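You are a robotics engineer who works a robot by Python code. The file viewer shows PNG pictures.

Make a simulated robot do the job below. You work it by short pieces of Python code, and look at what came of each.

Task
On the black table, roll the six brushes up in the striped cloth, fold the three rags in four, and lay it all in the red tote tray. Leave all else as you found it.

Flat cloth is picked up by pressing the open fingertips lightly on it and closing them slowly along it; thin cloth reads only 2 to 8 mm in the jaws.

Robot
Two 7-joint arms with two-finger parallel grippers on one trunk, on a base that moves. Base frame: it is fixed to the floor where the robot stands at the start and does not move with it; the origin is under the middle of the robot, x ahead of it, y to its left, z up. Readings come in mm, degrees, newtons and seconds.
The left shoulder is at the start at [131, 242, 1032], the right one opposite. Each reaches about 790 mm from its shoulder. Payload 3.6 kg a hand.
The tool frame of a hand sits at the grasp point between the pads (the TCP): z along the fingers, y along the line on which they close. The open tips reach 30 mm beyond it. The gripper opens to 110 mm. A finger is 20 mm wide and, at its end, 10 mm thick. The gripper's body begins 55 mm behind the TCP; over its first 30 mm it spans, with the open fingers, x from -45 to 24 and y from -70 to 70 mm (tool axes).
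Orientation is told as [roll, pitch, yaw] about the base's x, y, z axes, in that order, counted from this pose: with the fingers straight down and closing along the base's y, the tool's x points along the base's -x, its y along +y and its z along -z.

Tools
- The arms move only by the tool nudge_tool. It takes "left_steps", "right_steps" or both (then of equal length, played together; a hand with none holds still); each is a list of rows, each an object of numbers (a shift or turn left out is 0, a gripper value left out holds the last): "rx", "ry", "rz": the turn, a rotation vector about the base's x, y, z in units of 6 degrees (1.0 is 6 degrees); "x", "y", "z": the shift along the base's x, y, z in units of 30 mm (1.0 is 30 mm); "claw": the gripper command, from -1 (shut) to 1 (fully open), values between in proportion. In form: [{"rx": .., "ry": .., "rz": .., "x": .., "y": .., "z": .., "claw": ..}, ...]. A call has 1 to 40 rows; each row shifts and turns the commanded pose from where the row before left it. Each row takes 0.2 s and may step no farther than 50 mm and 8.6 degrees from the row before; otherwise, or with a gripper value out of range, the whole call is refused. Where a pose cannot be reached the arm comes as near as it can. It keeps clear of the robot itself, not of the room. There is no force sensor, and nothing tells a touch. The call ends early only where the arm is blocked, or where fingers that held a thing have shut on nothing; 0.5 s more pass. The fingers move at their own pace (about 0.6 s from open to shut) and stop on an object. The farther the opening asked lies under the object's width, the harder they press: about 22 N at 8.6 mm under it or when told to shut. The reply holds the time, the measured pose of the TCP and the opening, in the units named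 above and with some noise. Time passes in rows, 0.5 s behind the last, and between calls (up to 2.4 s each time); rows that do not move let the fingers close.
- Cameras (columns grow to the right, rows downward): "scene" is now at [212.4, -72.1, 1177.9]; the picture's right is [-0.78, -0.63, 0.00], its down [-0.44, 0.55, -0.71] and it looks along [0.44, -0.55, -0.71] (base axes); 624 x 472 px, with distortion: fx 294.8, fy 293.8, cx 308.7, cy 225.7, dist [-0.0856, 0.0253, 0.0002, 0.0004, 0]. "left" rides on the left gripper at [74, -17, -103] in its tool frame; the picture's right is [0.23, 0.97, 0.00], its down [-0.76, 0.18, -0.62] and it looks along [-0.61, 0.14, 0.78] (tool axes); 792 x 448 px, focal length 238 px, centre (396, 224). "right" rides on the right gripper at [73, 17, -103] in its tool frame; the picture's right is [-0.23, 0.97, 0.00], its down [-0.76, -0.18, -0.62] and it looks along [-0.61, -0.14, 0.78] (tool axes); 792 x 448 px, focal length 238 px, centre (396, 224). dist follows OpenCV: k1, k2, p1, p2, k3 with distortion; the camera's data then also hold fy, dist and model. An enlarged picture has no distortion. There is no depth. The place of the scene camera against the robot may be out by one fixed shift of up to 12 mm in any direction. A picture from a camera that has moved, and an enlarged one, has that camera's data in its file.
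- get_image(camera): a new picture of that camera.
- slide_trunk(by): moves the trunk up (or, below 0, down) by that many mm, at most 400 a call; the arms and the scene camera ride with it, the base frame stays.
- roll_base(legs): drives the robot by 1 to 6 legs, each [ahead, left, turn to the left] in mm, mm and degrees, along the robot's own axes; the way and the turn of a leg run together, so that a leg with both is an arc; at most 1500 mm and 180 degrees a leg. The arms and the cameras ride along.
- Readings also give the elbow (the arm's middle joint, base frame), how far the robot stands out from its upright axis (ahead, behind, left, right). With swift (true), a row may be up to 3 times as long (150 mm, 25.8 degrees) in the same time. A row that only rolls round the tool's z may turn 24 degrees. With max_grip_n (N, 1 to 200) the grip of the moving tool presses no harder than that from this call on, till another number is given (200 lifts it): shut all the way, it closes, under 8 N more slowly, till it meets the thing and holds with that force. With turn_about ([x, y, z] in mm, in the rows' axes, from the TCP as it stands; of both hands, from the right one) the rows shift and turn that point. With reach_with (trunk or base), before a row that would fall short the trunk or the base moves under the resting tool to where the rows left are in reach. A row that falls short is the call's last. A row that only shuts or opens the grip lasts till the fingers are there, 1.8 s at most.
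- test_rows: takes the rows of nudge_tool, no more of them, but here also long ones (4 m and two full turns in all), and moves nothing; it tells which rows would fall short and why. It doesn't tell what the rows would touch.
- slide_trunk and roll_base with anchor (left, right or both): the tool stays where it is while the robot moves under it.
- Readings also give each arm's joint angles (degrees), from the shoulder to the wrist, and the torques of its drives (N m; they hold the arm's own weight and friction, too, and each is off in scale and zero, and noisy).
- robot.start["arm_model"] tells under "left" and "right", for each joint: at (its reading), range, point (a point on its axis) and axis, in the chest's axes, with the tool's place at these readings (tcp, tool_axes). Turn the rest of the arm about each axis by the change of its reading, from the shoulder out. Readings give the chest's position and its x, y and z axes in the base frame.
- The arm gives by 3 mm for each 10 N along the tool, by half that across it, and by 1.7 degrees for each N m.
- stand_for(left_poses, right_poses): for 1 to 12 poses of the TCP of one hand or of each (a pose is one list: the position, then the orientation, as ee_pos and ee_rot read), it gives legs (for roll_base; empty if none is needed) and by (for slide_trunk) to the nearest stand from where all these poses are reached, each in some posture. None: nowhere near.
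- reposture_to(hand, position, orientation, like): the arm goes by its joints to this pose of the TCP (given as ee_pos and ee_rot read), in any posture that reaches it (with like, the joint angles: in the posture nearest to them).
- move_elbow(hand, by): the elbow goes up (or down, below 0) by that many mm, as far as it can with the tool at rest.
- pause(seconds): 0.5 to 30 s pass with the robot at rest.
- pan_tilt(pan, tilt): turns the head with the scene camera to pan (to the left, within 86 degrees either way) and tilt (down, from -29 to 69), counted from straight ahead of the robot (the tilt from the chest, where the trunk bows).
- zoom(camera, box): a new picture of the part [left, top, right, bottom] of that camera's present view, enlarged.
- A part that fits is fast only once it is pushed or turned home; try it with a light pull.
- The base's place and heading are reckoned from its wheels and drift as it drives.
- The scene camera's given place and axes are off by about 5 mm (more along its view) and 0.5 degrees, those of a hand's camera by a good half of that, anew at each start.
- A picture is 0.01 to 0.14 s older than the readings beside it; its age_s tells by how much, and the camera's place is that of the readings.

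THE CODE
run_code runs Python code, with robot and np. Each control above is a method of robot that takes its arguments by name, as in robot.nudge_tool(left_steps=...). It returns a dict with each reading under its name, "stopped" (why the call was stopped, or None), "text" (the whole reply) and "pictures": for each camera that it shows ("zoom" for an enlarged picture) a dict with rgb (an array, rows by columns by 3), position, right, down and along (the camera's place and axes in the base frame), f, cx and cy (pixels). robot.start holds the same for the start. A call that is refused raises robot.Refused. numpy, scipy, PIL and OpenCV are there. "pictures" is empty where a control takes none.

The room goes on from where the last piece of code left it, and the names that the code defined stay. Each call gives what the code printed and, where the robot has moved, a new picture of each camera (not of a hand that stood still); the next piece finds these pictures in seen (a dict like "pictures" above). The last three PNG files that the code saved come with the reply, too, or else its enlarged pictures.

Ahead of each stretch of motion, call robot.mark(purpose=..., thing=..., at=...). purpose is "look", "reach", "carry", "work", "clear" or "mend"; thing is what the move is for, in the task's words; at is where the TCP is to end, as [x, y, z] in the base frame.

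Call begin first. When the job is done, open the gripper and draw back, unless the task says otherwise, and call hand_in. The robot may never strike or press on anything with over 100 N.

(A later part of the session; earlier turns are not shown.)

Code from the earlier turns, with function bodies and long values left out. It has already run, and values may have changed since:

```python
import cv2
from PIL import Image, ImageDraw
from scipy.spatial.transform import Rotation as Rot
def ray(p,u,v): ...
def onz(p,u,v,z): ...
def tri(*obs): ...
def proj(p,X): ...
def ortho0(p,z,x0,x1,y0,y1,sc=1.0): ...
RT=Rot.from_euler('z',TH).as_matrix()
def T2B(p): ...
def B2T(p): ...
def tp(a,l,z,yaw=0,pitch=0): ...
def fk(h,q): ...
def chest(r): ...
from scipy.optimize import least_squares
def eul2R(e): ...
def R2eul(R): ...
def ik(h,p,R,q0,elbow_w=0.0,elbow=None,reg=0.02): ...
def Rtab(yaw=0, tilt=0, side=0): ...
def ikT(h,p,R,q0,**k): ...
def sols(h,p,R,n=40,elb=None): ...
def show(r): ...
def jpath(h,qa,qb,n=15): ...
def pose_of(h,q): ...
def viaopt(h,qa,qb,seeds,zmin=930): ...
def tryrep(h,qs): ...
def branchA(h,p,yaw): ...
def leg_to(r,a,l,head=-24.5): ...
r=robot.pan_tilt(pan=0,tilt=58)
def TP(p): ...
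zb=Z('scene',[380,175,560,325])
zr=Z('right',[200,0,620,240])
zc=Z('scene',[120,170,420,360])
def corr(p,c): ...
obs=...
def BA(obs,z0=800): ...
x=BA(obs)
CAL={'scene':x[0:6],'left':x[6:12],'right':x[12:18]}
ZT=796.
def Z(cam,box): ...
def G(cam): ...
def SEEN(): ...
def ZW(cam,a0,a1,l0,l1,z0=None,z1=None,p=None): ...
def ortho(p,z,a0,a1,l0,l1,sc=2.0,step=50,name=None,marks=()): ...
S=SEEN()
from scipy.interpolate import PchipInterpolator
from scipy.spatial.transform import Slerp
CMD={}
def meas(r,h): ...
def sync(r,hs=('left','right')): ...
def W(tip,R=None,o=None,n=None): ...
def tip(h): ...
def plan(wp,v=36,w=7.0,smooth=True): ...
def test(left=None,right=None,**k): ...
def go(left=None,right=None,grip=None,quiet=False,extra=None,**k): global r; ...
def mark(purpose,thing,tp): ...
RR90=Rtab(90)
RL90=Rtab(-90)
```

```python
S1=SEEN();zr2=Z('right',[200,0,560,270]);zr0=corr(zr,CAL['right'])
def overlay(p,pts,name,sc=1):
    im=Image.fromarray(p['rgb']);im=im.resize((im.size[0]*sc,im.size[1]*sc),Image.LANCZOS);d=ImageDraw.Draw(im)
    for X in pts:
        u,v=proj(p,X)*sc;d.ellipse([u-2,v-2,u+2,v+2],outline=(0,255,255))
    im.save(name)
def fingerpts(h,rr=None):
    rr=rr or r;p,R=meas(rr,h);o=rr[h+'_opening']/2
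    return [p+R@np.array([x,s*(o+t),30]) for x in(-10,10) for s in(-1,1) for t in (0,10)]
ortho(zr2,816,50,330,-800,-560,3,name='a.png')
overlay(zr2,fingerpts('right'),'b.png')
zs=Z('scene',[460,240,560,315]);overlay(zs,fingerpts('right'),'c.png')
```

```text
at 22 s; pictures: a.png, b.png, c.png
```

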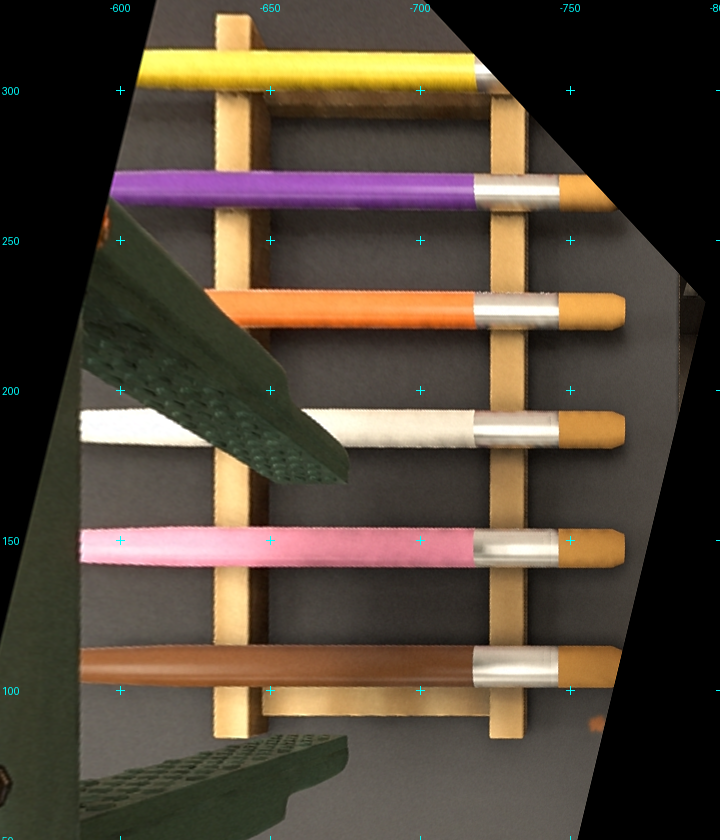

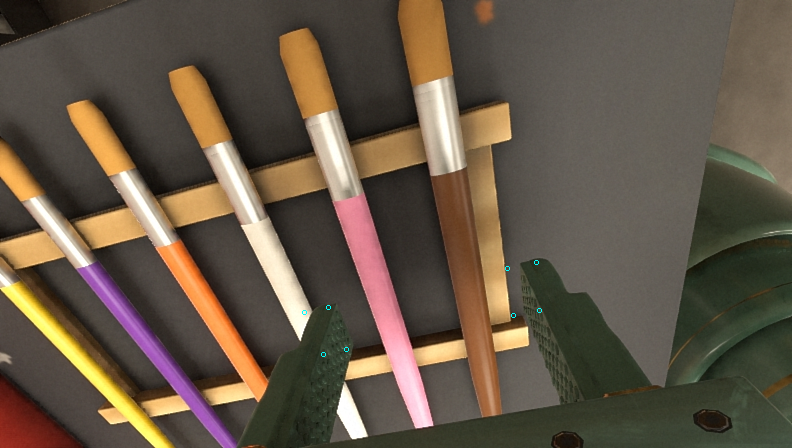

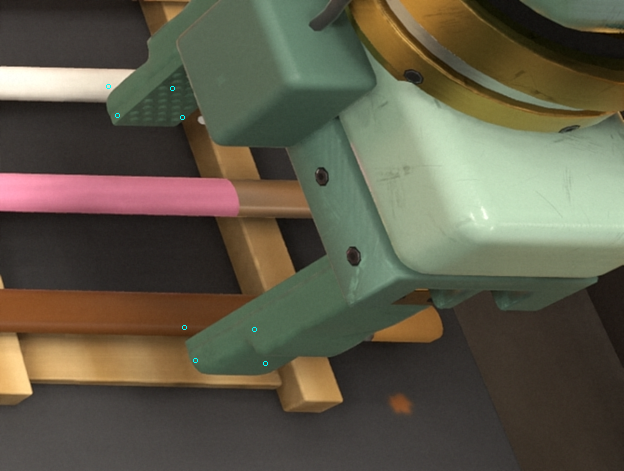

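```python
mark('reach','brushes',[130,-680,810])
go(right=[W([130,-680,810],n=3),W(None,o=40,n=4),W(None,o=10,n=5)],grip=9)
mark('carry','brushes',[135,-660,860])
go(right=[W([132,-676,840],n=2),W([142,-560,865],n=4),W([155,-386,830],n=6)])
```

```text
right tip [ 130.6 -680.   810.7] err [0.5 0.  0.7] 0.1 open 16.3 q [30, 66, -43, 126, 94, -106, -6] elb [ -72. -887. 1057.] tq [7.13, 5.7, 4.13, 2.88]
right tip [ 154.8 -386.3  830.6] err [-0.3 -0.3  0.6] 0.1 open 16.3 q [58, 16, -72, 108, 102, -132, 41] elb [  92. -663.  994.] tq [11.42, -0.86, 4.73, 3.95]
at 34 s; pictures: scene, right
```

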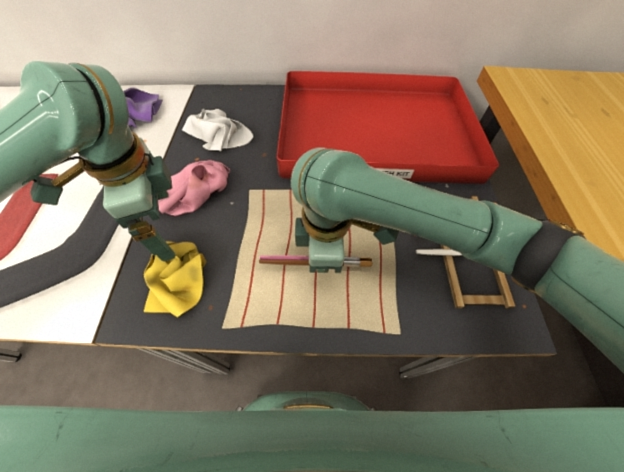

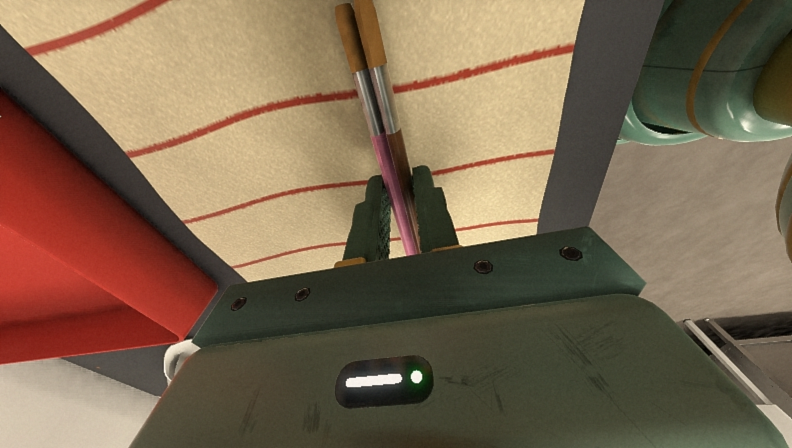

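```python
za=Z('right',[280,0,500,270]);zb_=Z('scene',[245,230,385,300]);zc_=Z('scene',[400,180,540,320])
```

```text
at 36 s; pictures: 037_zoom.png, 038_zoom.png, 039_zoom.png
```

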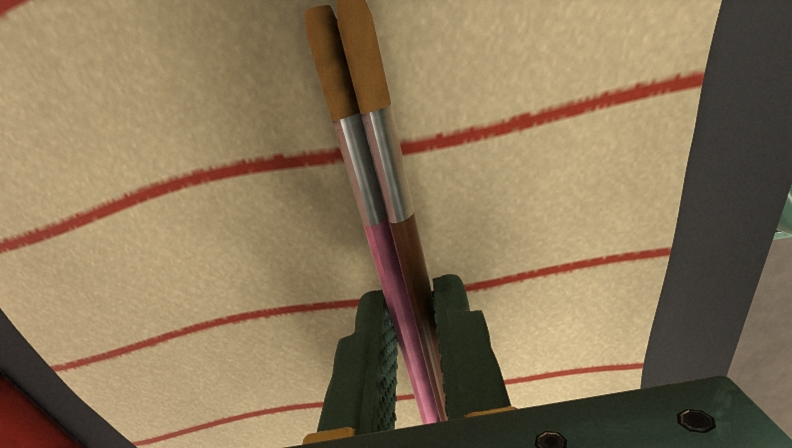

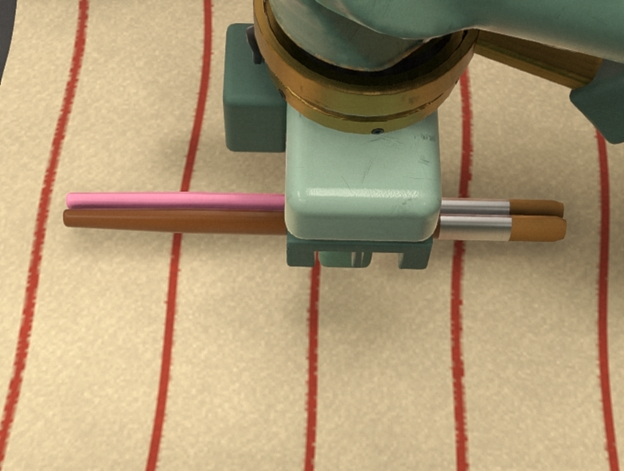

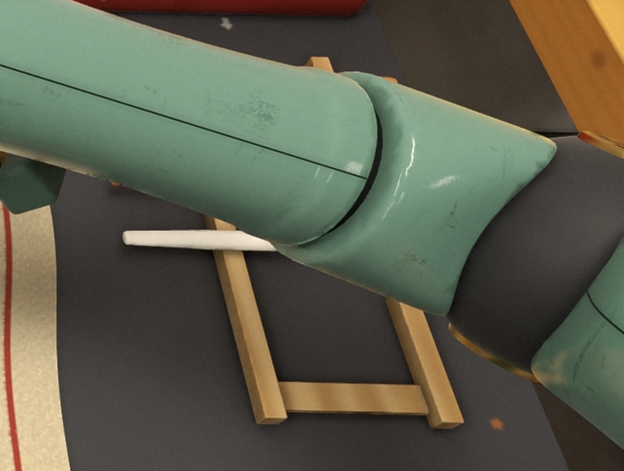

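```python
mark('carry','brushes',[155,-386,801])
go(right=[W([155,-386,806],n=2),W([155,-386,801],n=2)])
CMD['right'][2]=16
mark('clear','brushes',[155,-386,850])
go(right=[W(None,o=32,n=6),W(None,n=1),W([155,-388,835],n=3),W([185,-520,865],o=55,n=4),W([209,-680,845],o=64,n=5)])
za=Z('scene',[245,200,415,320])
```

```text
right tip [ 155.2 -385.8  802.8] err [0.1 0.1 1.8] 0.2 open 16.3 q [53, 15, -70, 105, 95, -130, 35] elb [  75. -661.  973.] tq [10.97, -0.85, 3.67, 3.21]
right tip [ 209.  -680.6  845.7] err [ 0.  -0.7  0.7] 0.2 open 65.0 q [41, 55, -40, 112, 105, -123, -6] elb [ -21. -853. 1035.] tq [10.5, 4.29, 4.73, 3.19]
at 42 s; pictures: scene, right, 042_zoom.png
```

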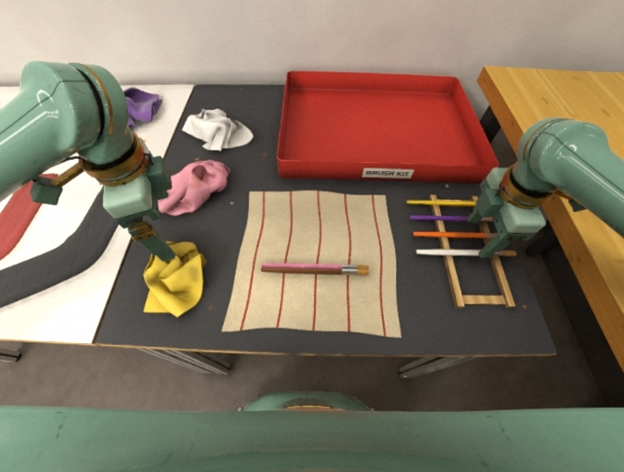

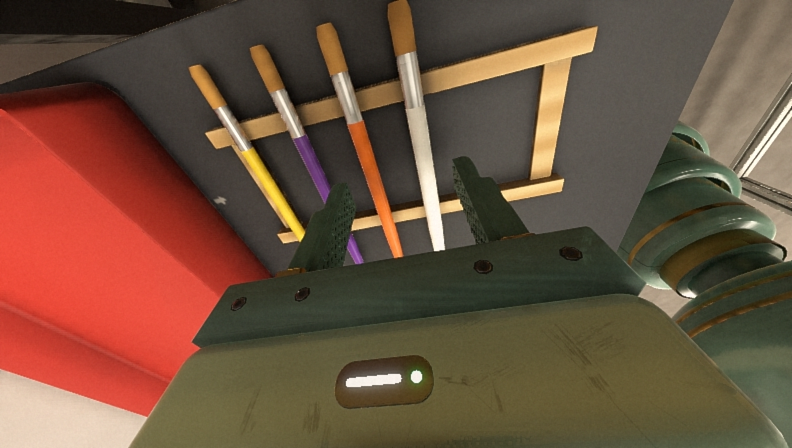

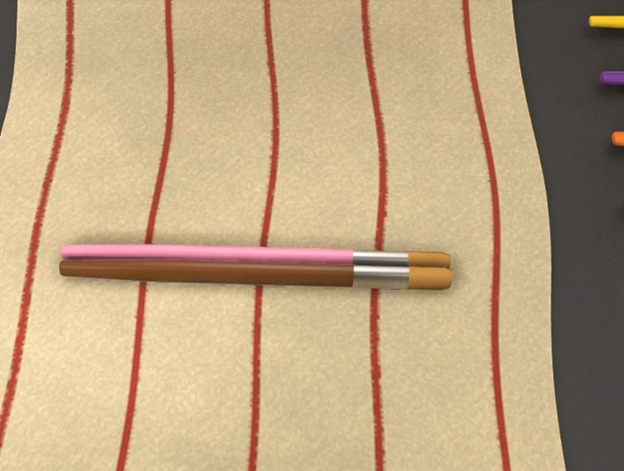

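```python
ortho(za,805,80,260,-520,-230,3,name='a.png')
print(onz(za,353,254,805),onz(za,353,277,805),onz(za,62,252,805),onz(za,61,269,805))
mark('reach','brushes',[209,-680,810])
go(right=[W([209,-680,809.5],n=3),W(None,o=36,n=4),W(None,o=15,n=5)],grip=5)
mark('carry','brushes',[192,-386,830])
go(right=[W([208,-676,840],n=2),W([200,-560,865],n=4),W([194,-386,828],n=6)])
za=Z('right',[250,0,520,280])
```

```text
[ 158.8 -424.   805. ] [ 146.  -423.6  805. ] [ 155.1 -273.2  805. ] [ 145.6 -273.8  805. ]
right tip [ 208.7 -680.1  810.2] err [-0.3 -0.1  0.7] 0.1 open 22.0 q [37, 53, -40, 109, 97, -118, -10] elb [ -29. -846. 1018.] tq [9.98, 4.68, 4.74, 3.29]
right tip [ 193.5 -386.2  828.3] err [-0.5 -0.1  0.3] 0.1 open 22.0 q [57, 13, -67, 100, 100, -133, 33] elb [  92. -651.  991.] tq [12.2, -1.36, 4.37, 3.97]
at 55 s; pictures: scene, right, a.png
```

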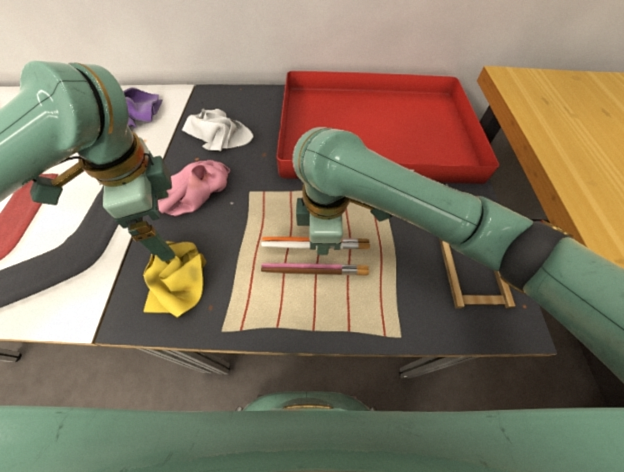

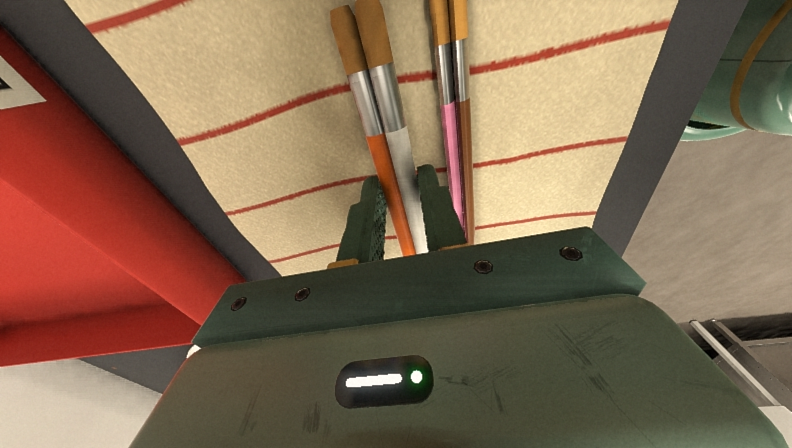

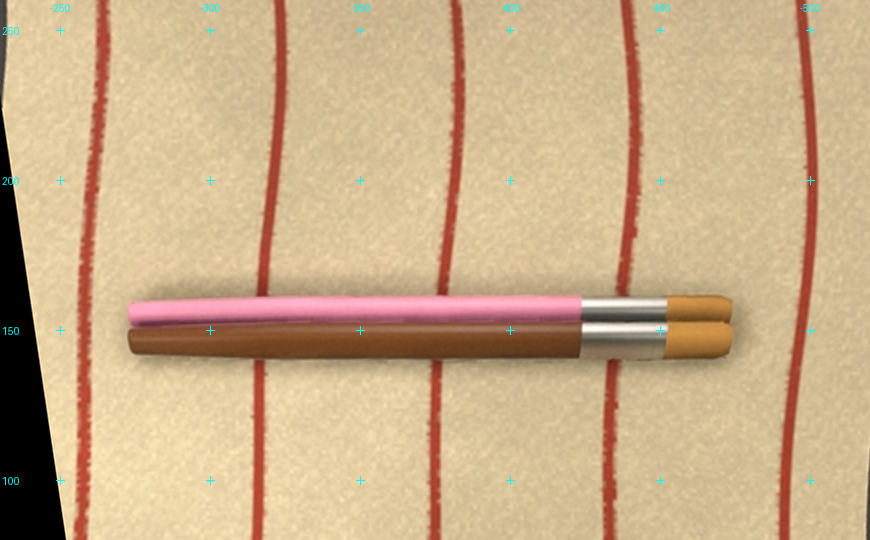

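```python
za=Z('right',[380,0,520,160]);zb_=Z('scene',[320,230,380,285]);zc_=Z('scene',[250,230,310,285])
```

```text
at 57 s; pictures: 048_zoom.png, 049_zoom.png, 050_zoom.png
```

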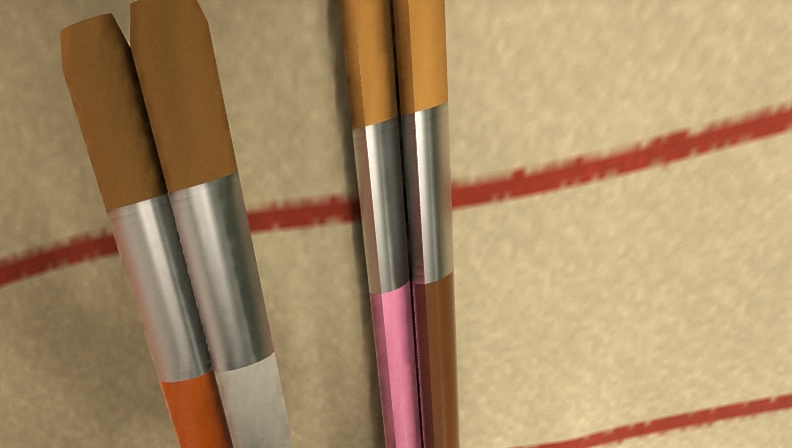

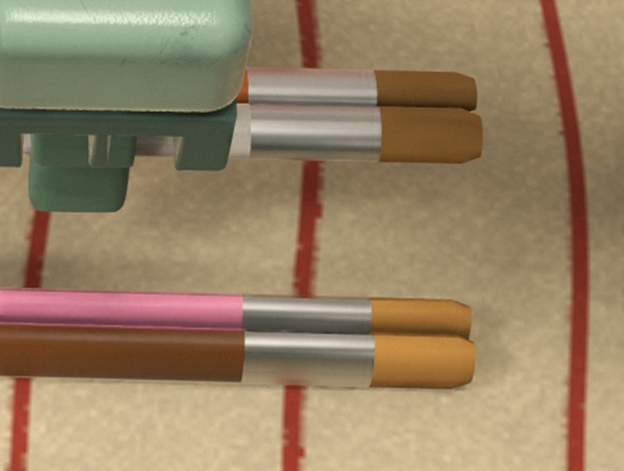

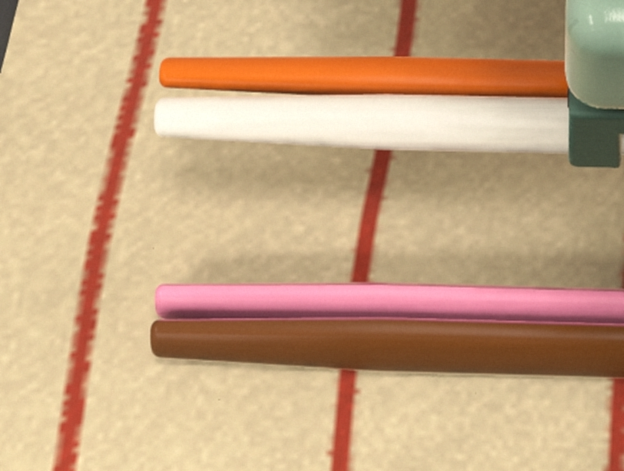

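```python
p1=[onz(za,u,v,z) for u,v,z in [(371,293,803),(453,270,808)]];p2=[onz(za,u,v,834) for u,v in [(161,382),(275,352)]]
print(p1,p2)
aa=194-(p2[1][0]-p1[0][0])+2.5;print(aa)
if 168<aa<184:
    mark('carry','brushes',[aa,-386,813])
    go(right=[W([aa,-386,818],n=2),W([aa,-386,813.5],n=2)])
    CMD['right'][2]=22
    mark('clear','brushes',[aa,-386,850])
    go(right=[W(None,o=32,n=4),W(None,n=1),W([aa+2,-390,840],n=2)],quiet=True)
    mark('reach','brushes',[289,-680,845])
    go(right=[W([235,-520,865],o=55,n=4),W([289,-680,840],o=62,n=5)])
    za=Z('scene',[245,200,415,320])
```

```text
[array([ 157.1, -421.6,  803. ]), array([ 140.8, -423.2,  808. ])] [array([ 201.2, -422.9,  834. ]), array([ 179.2, -423.3,  834. ])]
174.44416669603203
right tip [ 174.6 -386.4  814.7] err [ 0.2 -0.5  1.2] 0.2 open 22.0 q [55, 14, -68, 102, 98, -132, 34] elb [  83. -657.  981.] tq [11.03, -1.51, 3.87, 3.43]
right tip [ 288.8 -680.3  840.8] err [-0.2 -0.4  0.8] 0.2 open 60.8 q [49, 42, -38, 92, 101, -128, -14] elb [  30. -805. 1017.] tq [13.08, 3.33, 4.48, 3.77]
at 63 s; pictures: scene, right, 054_zoom.png
```

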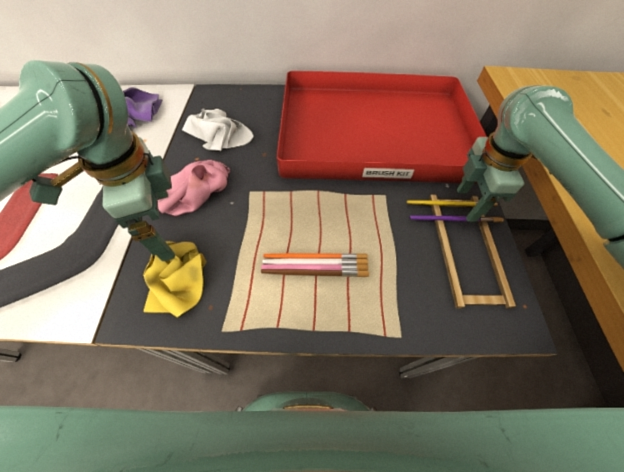

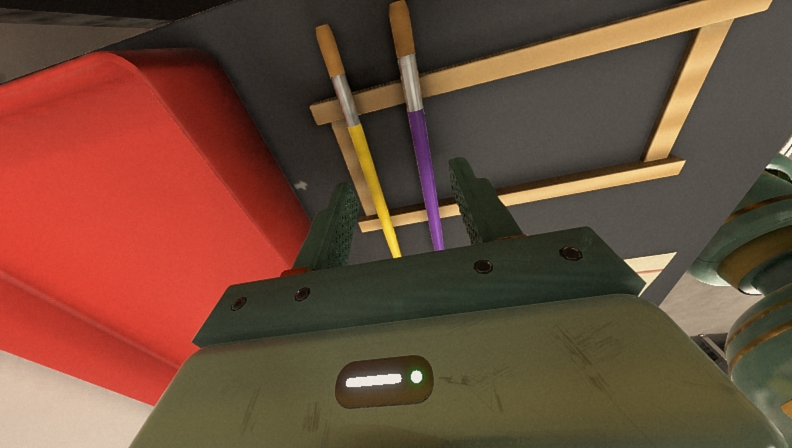

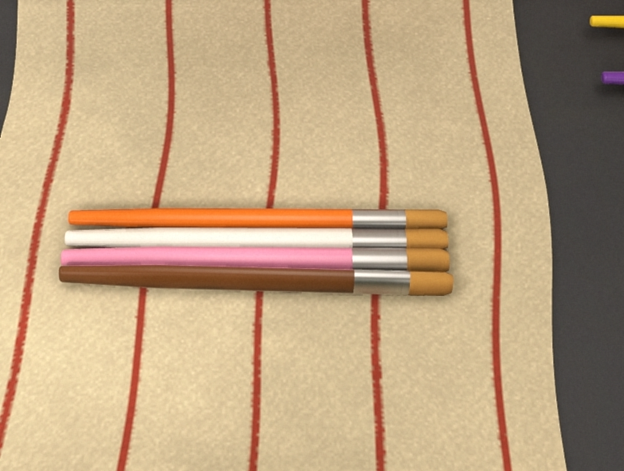

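```python
ortho(za,805,80,260,-520,-230,3,name='a.png')
mark('reach','brushes',[289,-680,810])
go(right=[W([289,-680,809.5],n=3),W(None,o=34,n=4),W(None,o=13,n=5)],grip=5)
if 10<r['right_opening']<24:
    mark('carry','brushes',[172,-386,817])
    go(right=[W([287,-676,840],n=2),W([230,-560,865],n=4),W([174,-392,840],n=5),W([172,-386,817],n=4)])
    za=Z('right',[280,0,520,200])
```

```text
right tip [ 288.7 -679.9  810.8] err [-0.4 -0.1  1.3] 0.3 open 18.6 q [46, 41, -38, 89, 95, -123, -19] elb [  24. -798. 1003.] tq [11.33, 3.68, 3.84, 3.44]
right tip [ 171.5 -385.8  817.9] err [-0.5  0.2  0.9] 0.1 open 18.6 q [55, 14, -69, 103, 99, -133, 35] elb [  84. -656.  982.] tq [12.39, -0.96, 4.15, 4.15]
at 76 s; pictures: scene, right, a.png
```

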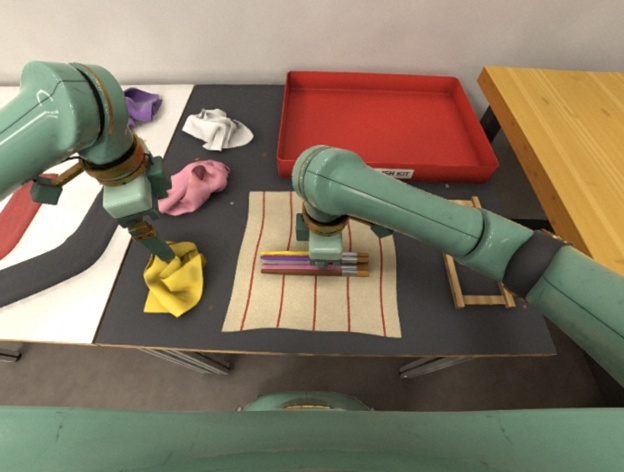

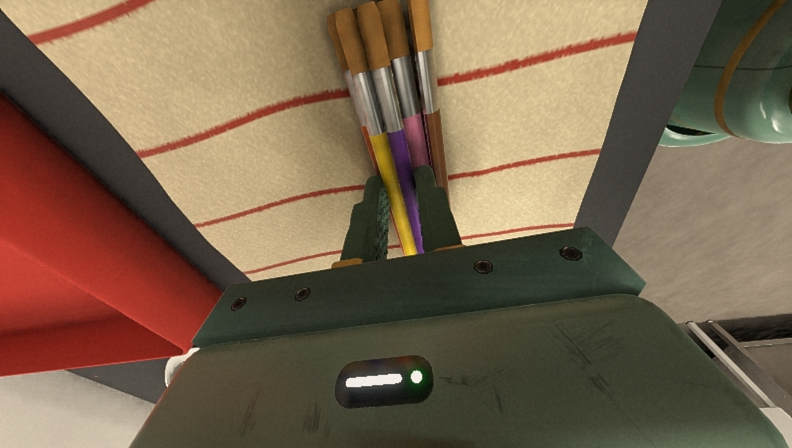

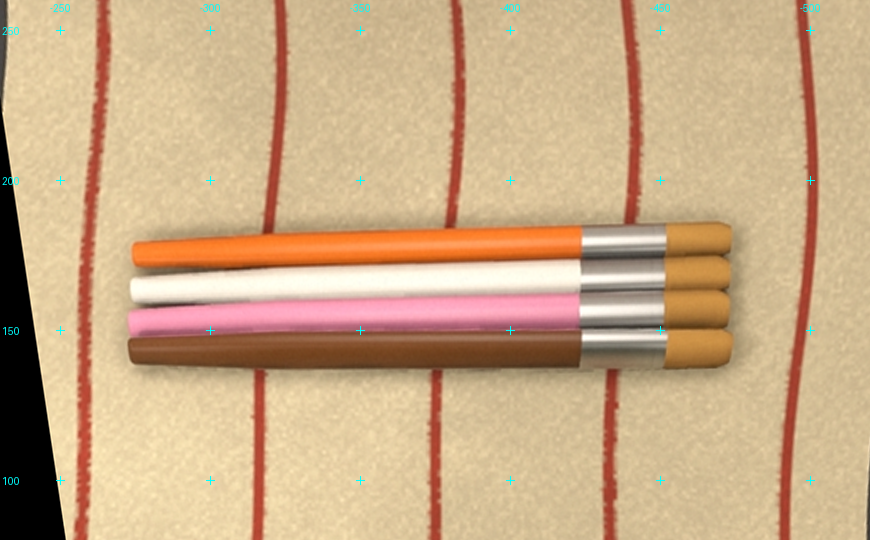

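```python
mark('carry','brushes',[171,-386,815])
go(right=[W([171,-386,815],n=2)])
CMD['right'][2]=18.6
mark('clear','brushes',[171,-386,850])
go(right=[W(None,o=27,n=3),W(None,n=1),W([170,-388,845],n=2)],quiet=True)
L=[W([120,-220,890],Rtab(-82),60),W([68,-290,822],RL90,34,5)];Rr=[W([115,-425,855],None,30),W([68,-455,822],RR90,34,5)]
test(left=L,right=Rr)
mark('reach','striped cloth',[68,-455,822])
go(left=L,right=Rr)
za=Z('scene',[205,215,425,350]);zl=G('left');zr=G('right')
overlay(za,fingerpts('left')+fingerpts('right'),'a.png',2)
overlay(Z('left',[300,60,520,280]),fingerpts('left'),'b.png')
overlay(Z('right',[280,60,500,280]),fingerpts('right'),'c.png')
```

```text
right tip [ 170.7 -386.4  816.3] err [-0.3 -0.4  1.3] 0.1 open 18.6 q [55, 14, -69, 103, 98, -133, 35] elb [  83. -657.  981.] tq [11.79, -1.7, 4.08, 3.84]
8 rows: every row is in reach
left tip [  68.1 -290.3  821.8] err [ 0.1 -0.4 -0.2] 0.2 open 33.8 q [50, 26, -75, 128, 102, -138, 51] elb [ 37. -12. 972.] tq [8.72, -0.46, 4.92, 4.37]
right tip [  67.2 -455.   823.2] err [-0.9 -0.1  1.2] 0.2 open 32.7 q [51, 30, -76, 131, 101, -134, 51] elb [  52. -738.  983.] tq [9.48, -0.15, 3.55, 3.72]
at 81 s; pictures: scene, right, left, a.png, b.png, c.png
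```

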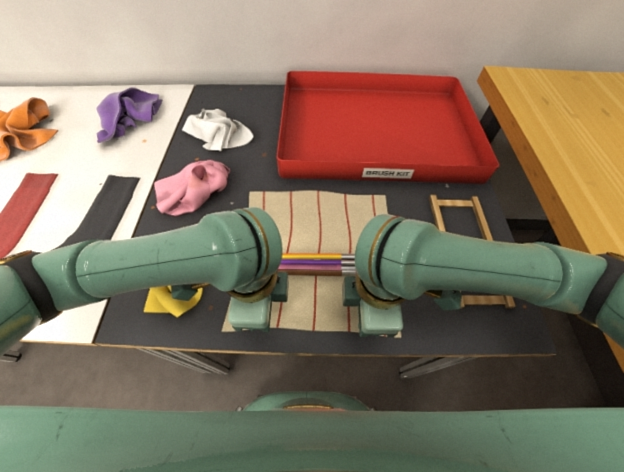

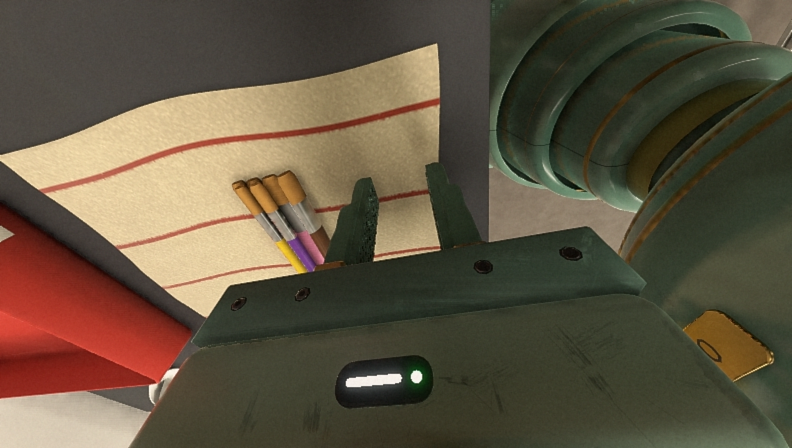

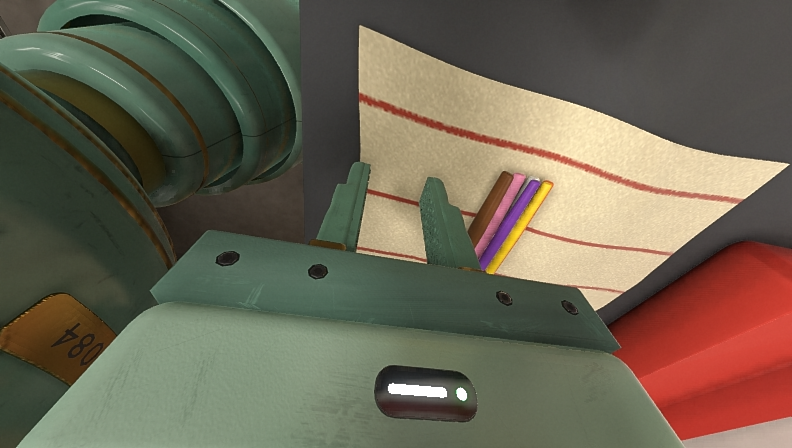

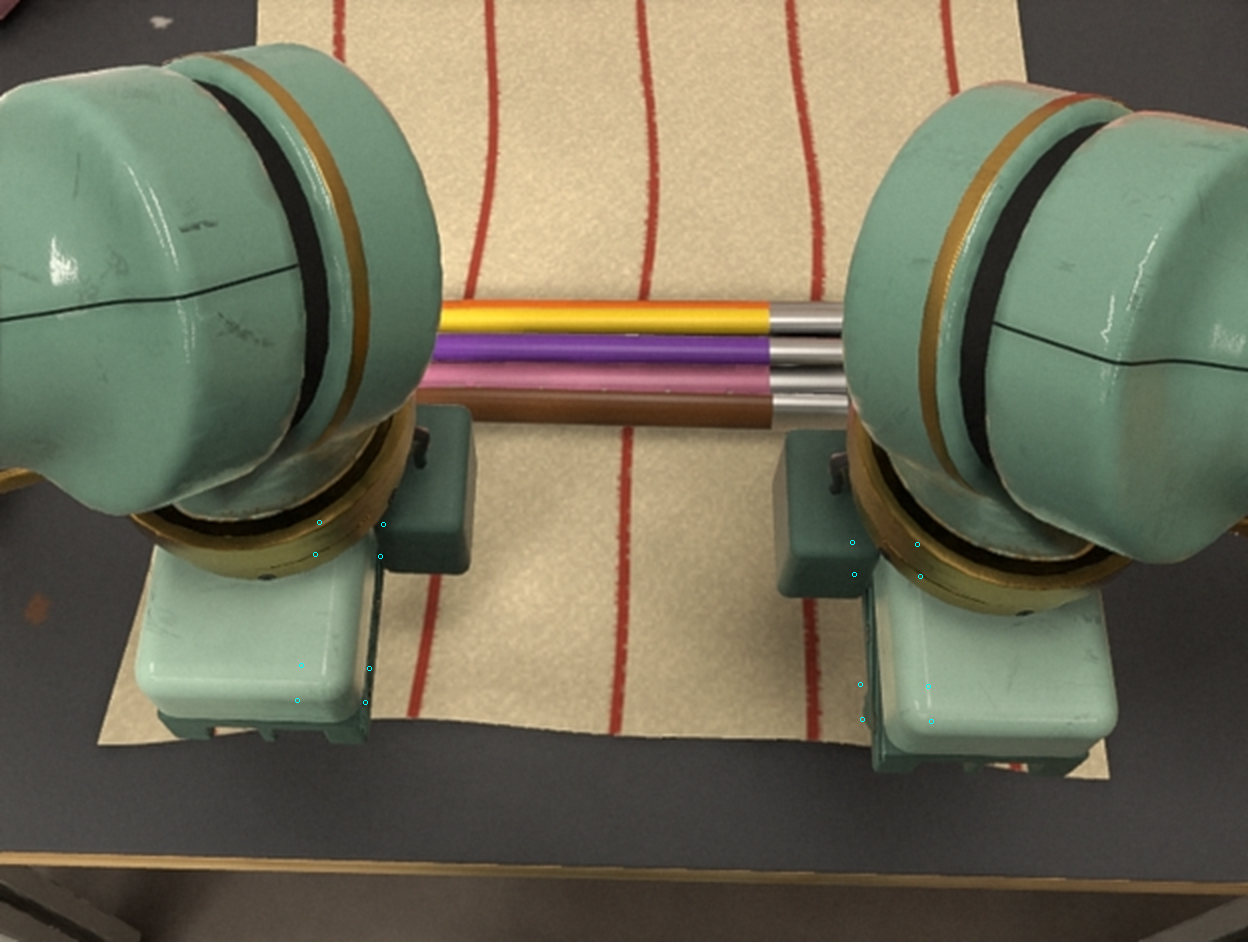

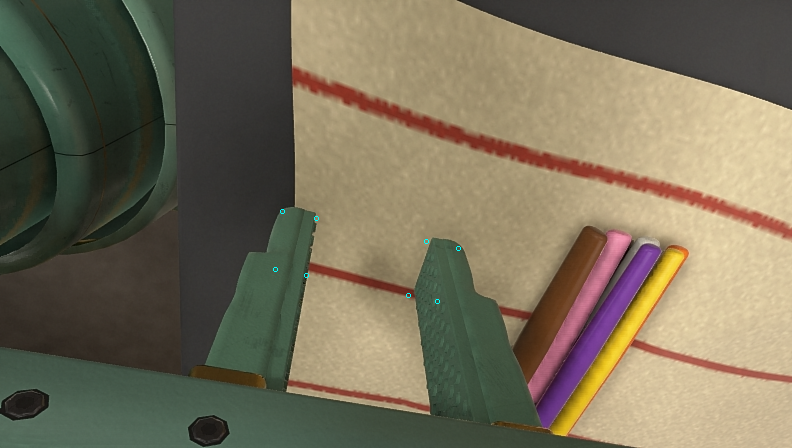

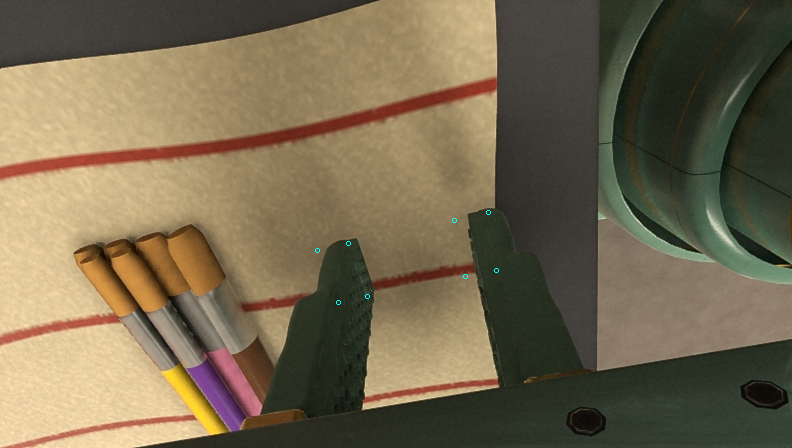

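```python
CAL['right']=CAL['right']+np.array([-3.4,1.5,0,0,0,0])
zl=G('left');zr=G('right')
print([onz(zl,u,v,799) for u,v in [(360,27),(360,100),(362,160)]])
print([onz(zr,u,v,801) for u,v in [(437,44),(439,102),(439,160)]])
mark('reach','striped cloth',[68,-455,799])
go(left=[W([67,-290,806],n=2),W([67,-290,799],n=3)],right=[W([66,-455,806],n=2),W([66,-455,799.5],n=3)])
```

```text
[array([  33.4, -217.6,  799. ]), array([  37.8, -250.6,  799. ]), array([  44.2, -287.3,  799. ])]
[array([  33.4, -520.3,  801. ]), array([  35.7, -492.5,  801. ]), array([  40. , -456.2,  801. ])]
left tip [  66.3 -290.3  799.6] err [-0.7 -0.4  0.6] 0.2 open 33.8 q [45, 26, -74, 126, 96, -136, 46] elb [ 19. -12. 957.] tq [7.91, -0.67, 4.05, 4.12]
right tip [  64.9 -455.2  802.4] err [-1.2 -0.2  2.9] 0.2 open 32.7 q [46, 30, -75, 129, 95, -133, 47] elb [  34. -738.  966.] tq [7.91, 0.48, 2.99, 3.29]
at 82 s; pictures: scene, right, left
```

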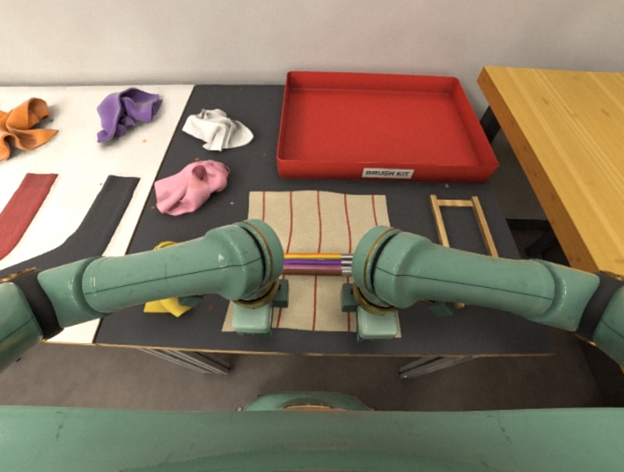

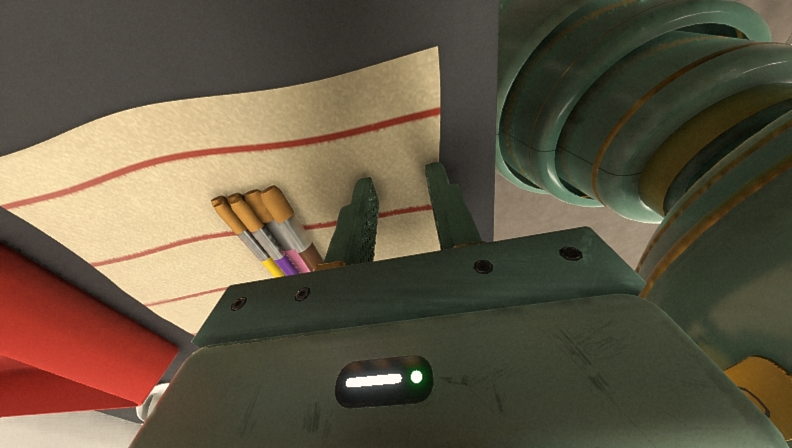

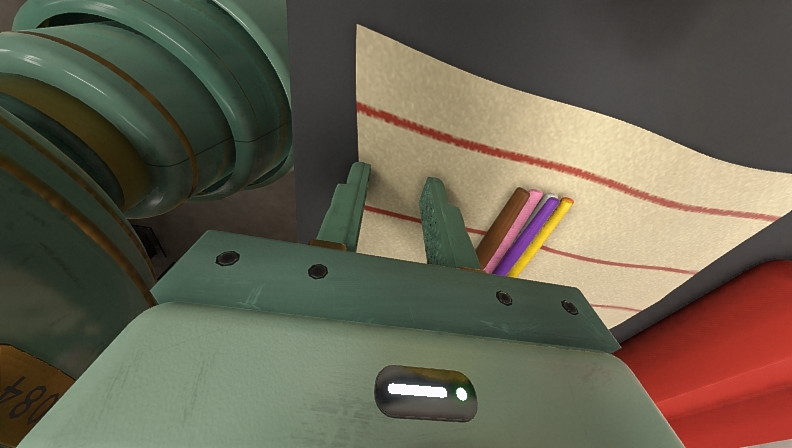

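```python
go(left=[W([67,-290,796],n=2)])
```

```text
left tip [  66.5 -290.4  799.2] err [-0.5 -0.5  3.2] 0.1 open 33.8 q [45, 26, -74, 126, 96, -136, 45] elb [ 19. -12. 957.] tq [5.91, -0.34, 3.07, 2.1]
at 83 s; pictures: scene
```

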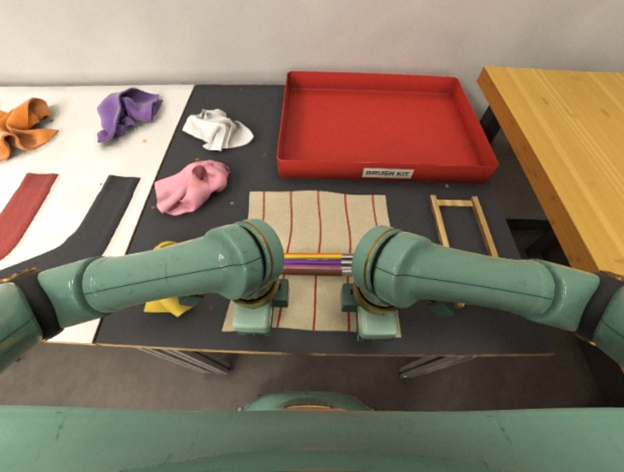

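```python
mark('work','striped cloth',[80,-455,800])
go(left=[W([81,-290,797],o=4,n=8),W(None,o=0,n=2)],right=[W([80,-455,799.5],o=4,n=8),W(None,o=0,n=2)],grip=200,smooth=False)
Z('left',[300,60,520,280]);Z('right',[280,60,500,280]);Z('scene',[205,215,425,350]);
```

```text
left tip [  80.3 -290.2  799.1] err [-0.6 -0.2  2.1] 0.2 open 7.6 q [46, 26, -72, 124, 96, -135, 42] elb [ 21. -13. 958.] tq [7.88, 0.0, 3.89, 2.75]
right tip [  78.7 -455.   802.6] err [-1.3 -0.1  3.1] 0.3 open 2.3 q [47, 30, -73, 127, 96, -132, 44] elb [  38. -738.  969.] tq [8.59, 0.34, 3.08, 3.32]
at 85 s; pictures: scene, right, left, 077_zoom.png, 078_zoom.png, 079_zoom.png
```

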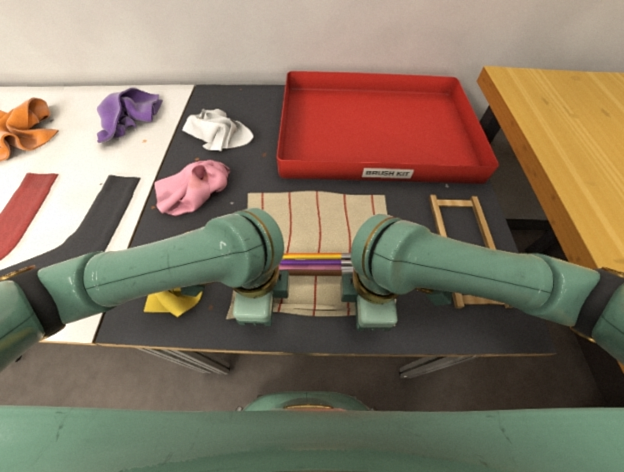

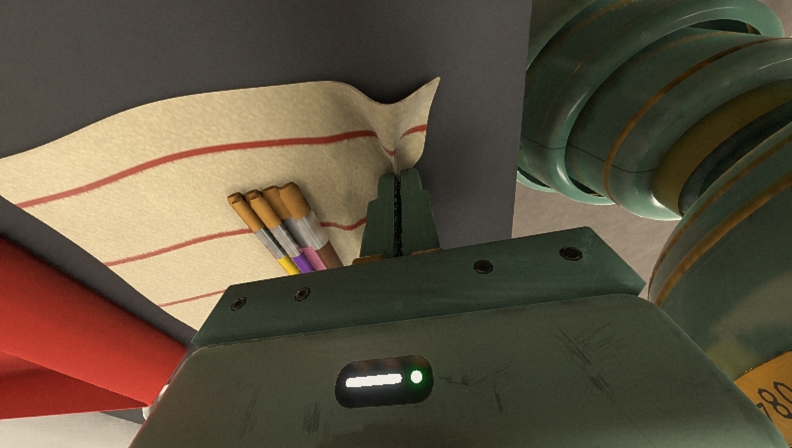

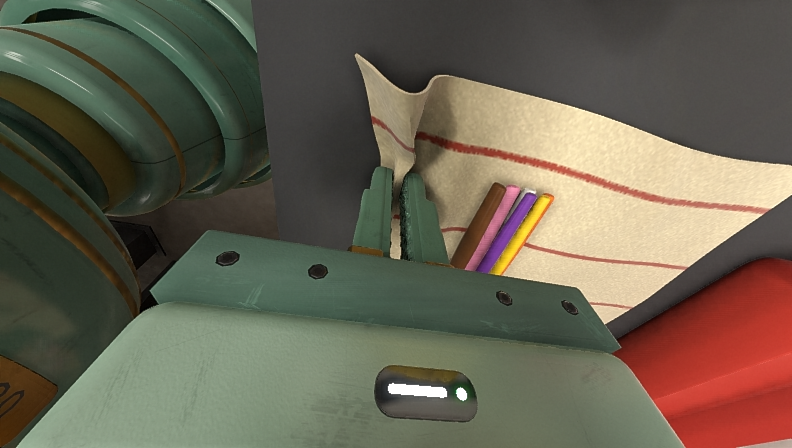

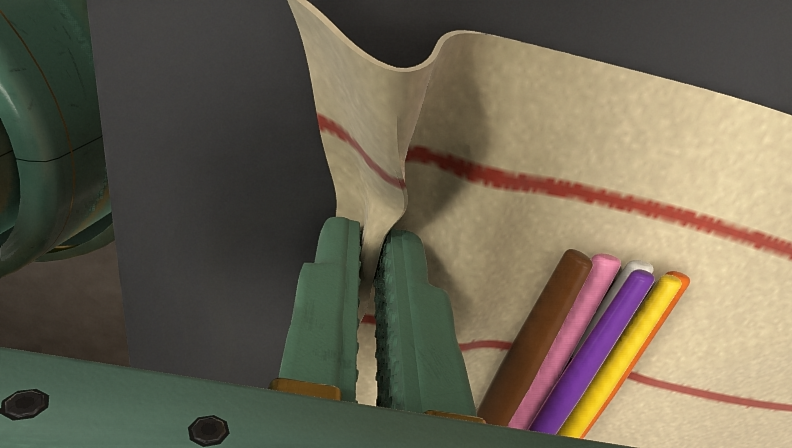

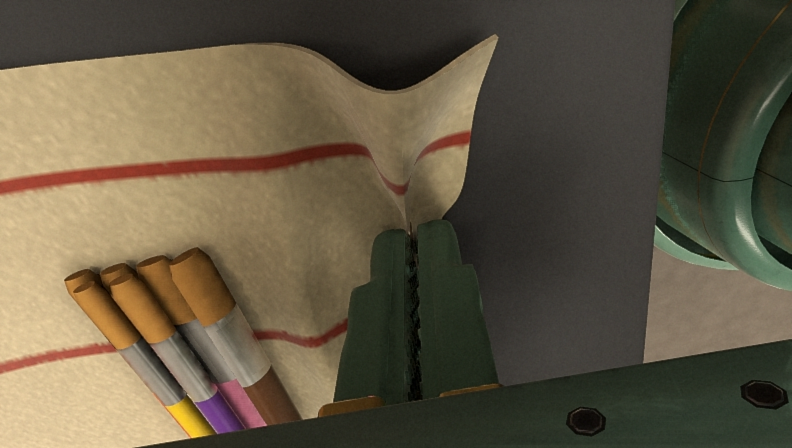

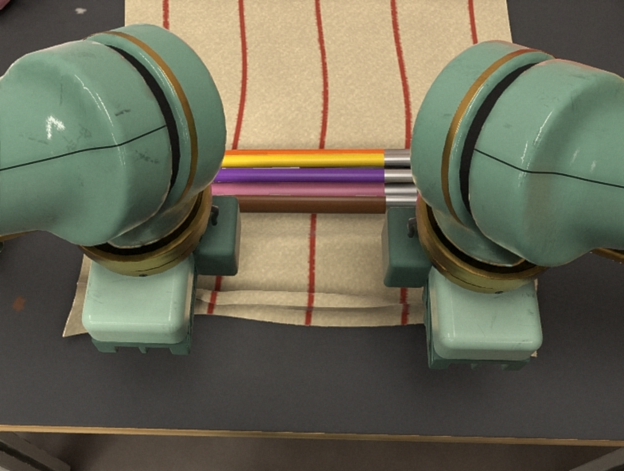

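```python
DZ={'left':0.,'right':3.};DA={'left':0.,'right':2.}
def both(seq,ll=-290,lr=-455):
    "seq of (a,z,tilt,opening,n) for both hands"
    o={}
    for h,l,yaw in(('left',ll,-90),('right',lr,90)):
        o[h]=[W(None if a is None else [a+DA[h],l,z+DZ[h]],None if t is None else Rtab(yaw,t),op,n) for a,z,t,op,n in seq]
    return o
wp=both([(96,826,6,None,3),(128,846,20,None,3),(160,843,33,None,3),(176,826,40,None,3)])
test(**wp)
mark('work','striped cloth',[176,-455,826])
go(**wp)
Z('left',[300,20,560,280]);Z('right',[240,20,500,280]);Z('scene',[205,170,425,330]);
```

```text
12 rows: every row is in reach
left tip [ 175.6 -289.7  826.1] err [-0.3  0.4  0. ] 0.1 open 6.1 q [68, 11, -74, 64, 147, -143, 20] elb [ 111.  -89. 1036.] tq [14.32, -1.14, 5.65, 3.14]
right tip [ 177.8 -455.   830.3] err [-0.3 -0.1  1.3] 0.3 open 2.3 q [68, 16, -75, 69, 147, -140, 20] elb [ 121. -664. 1039.] tq [14.65, 0.03, 4.5, 2.82]
at 88 s; pictures: scene, right, left, 083_zoom.png, 084_zoom.png, 085_zoom.png
```

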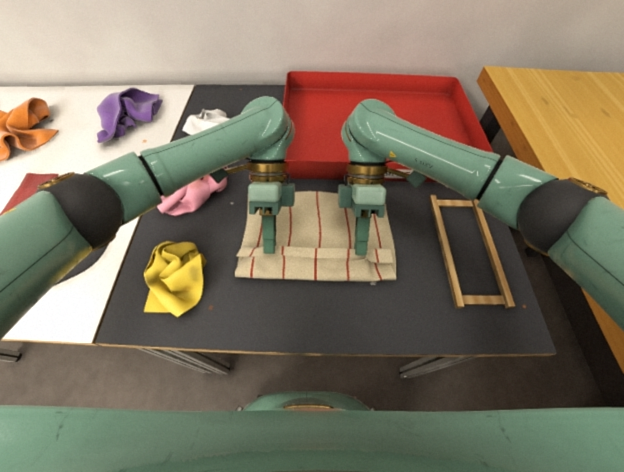

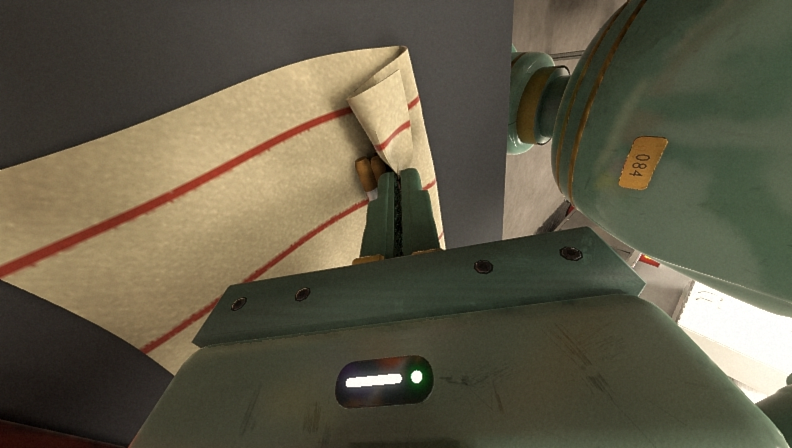

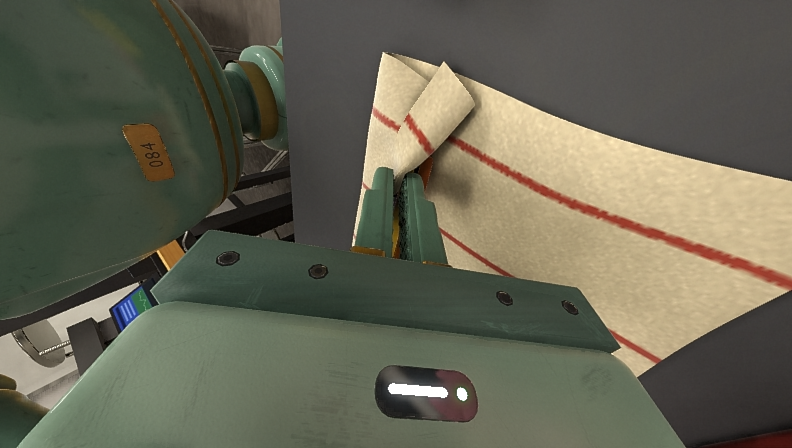

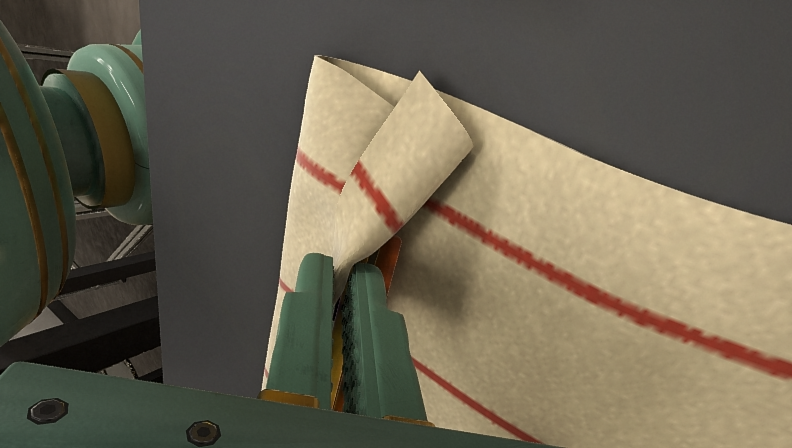

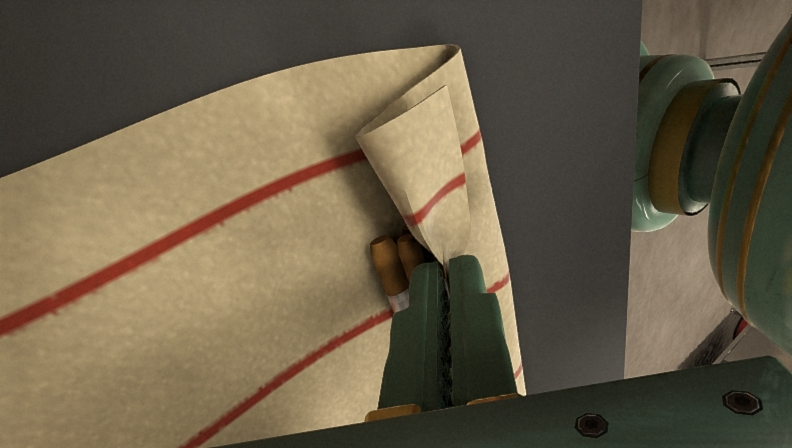

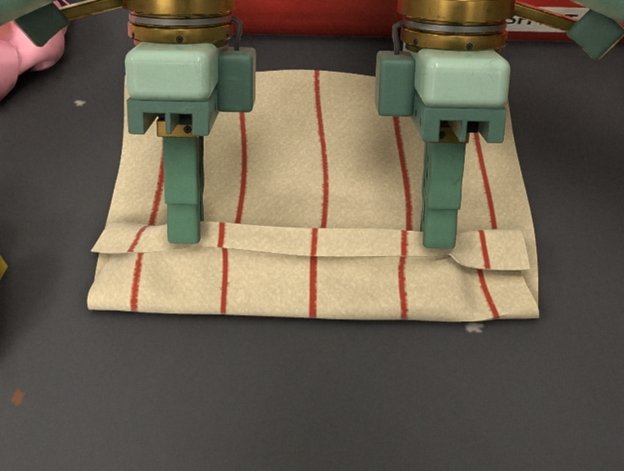

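```python
zs=Z('scene',[225,200,405,300]);zl=Z('left',[300,20,560,280]);zr=Z('right',[240,20,500,280])
ortho(zs,812,80,380,-550,-200,2.5,name='a.png')
ortho(zl,808,100,280,-330,-190,4,name='b.png',step=20)
ortho(zr,810,100,280,-560,-420,4,name='c.png',step=20)
```

```text
at 88 s; pictures: a.png, b.png, c.png
```

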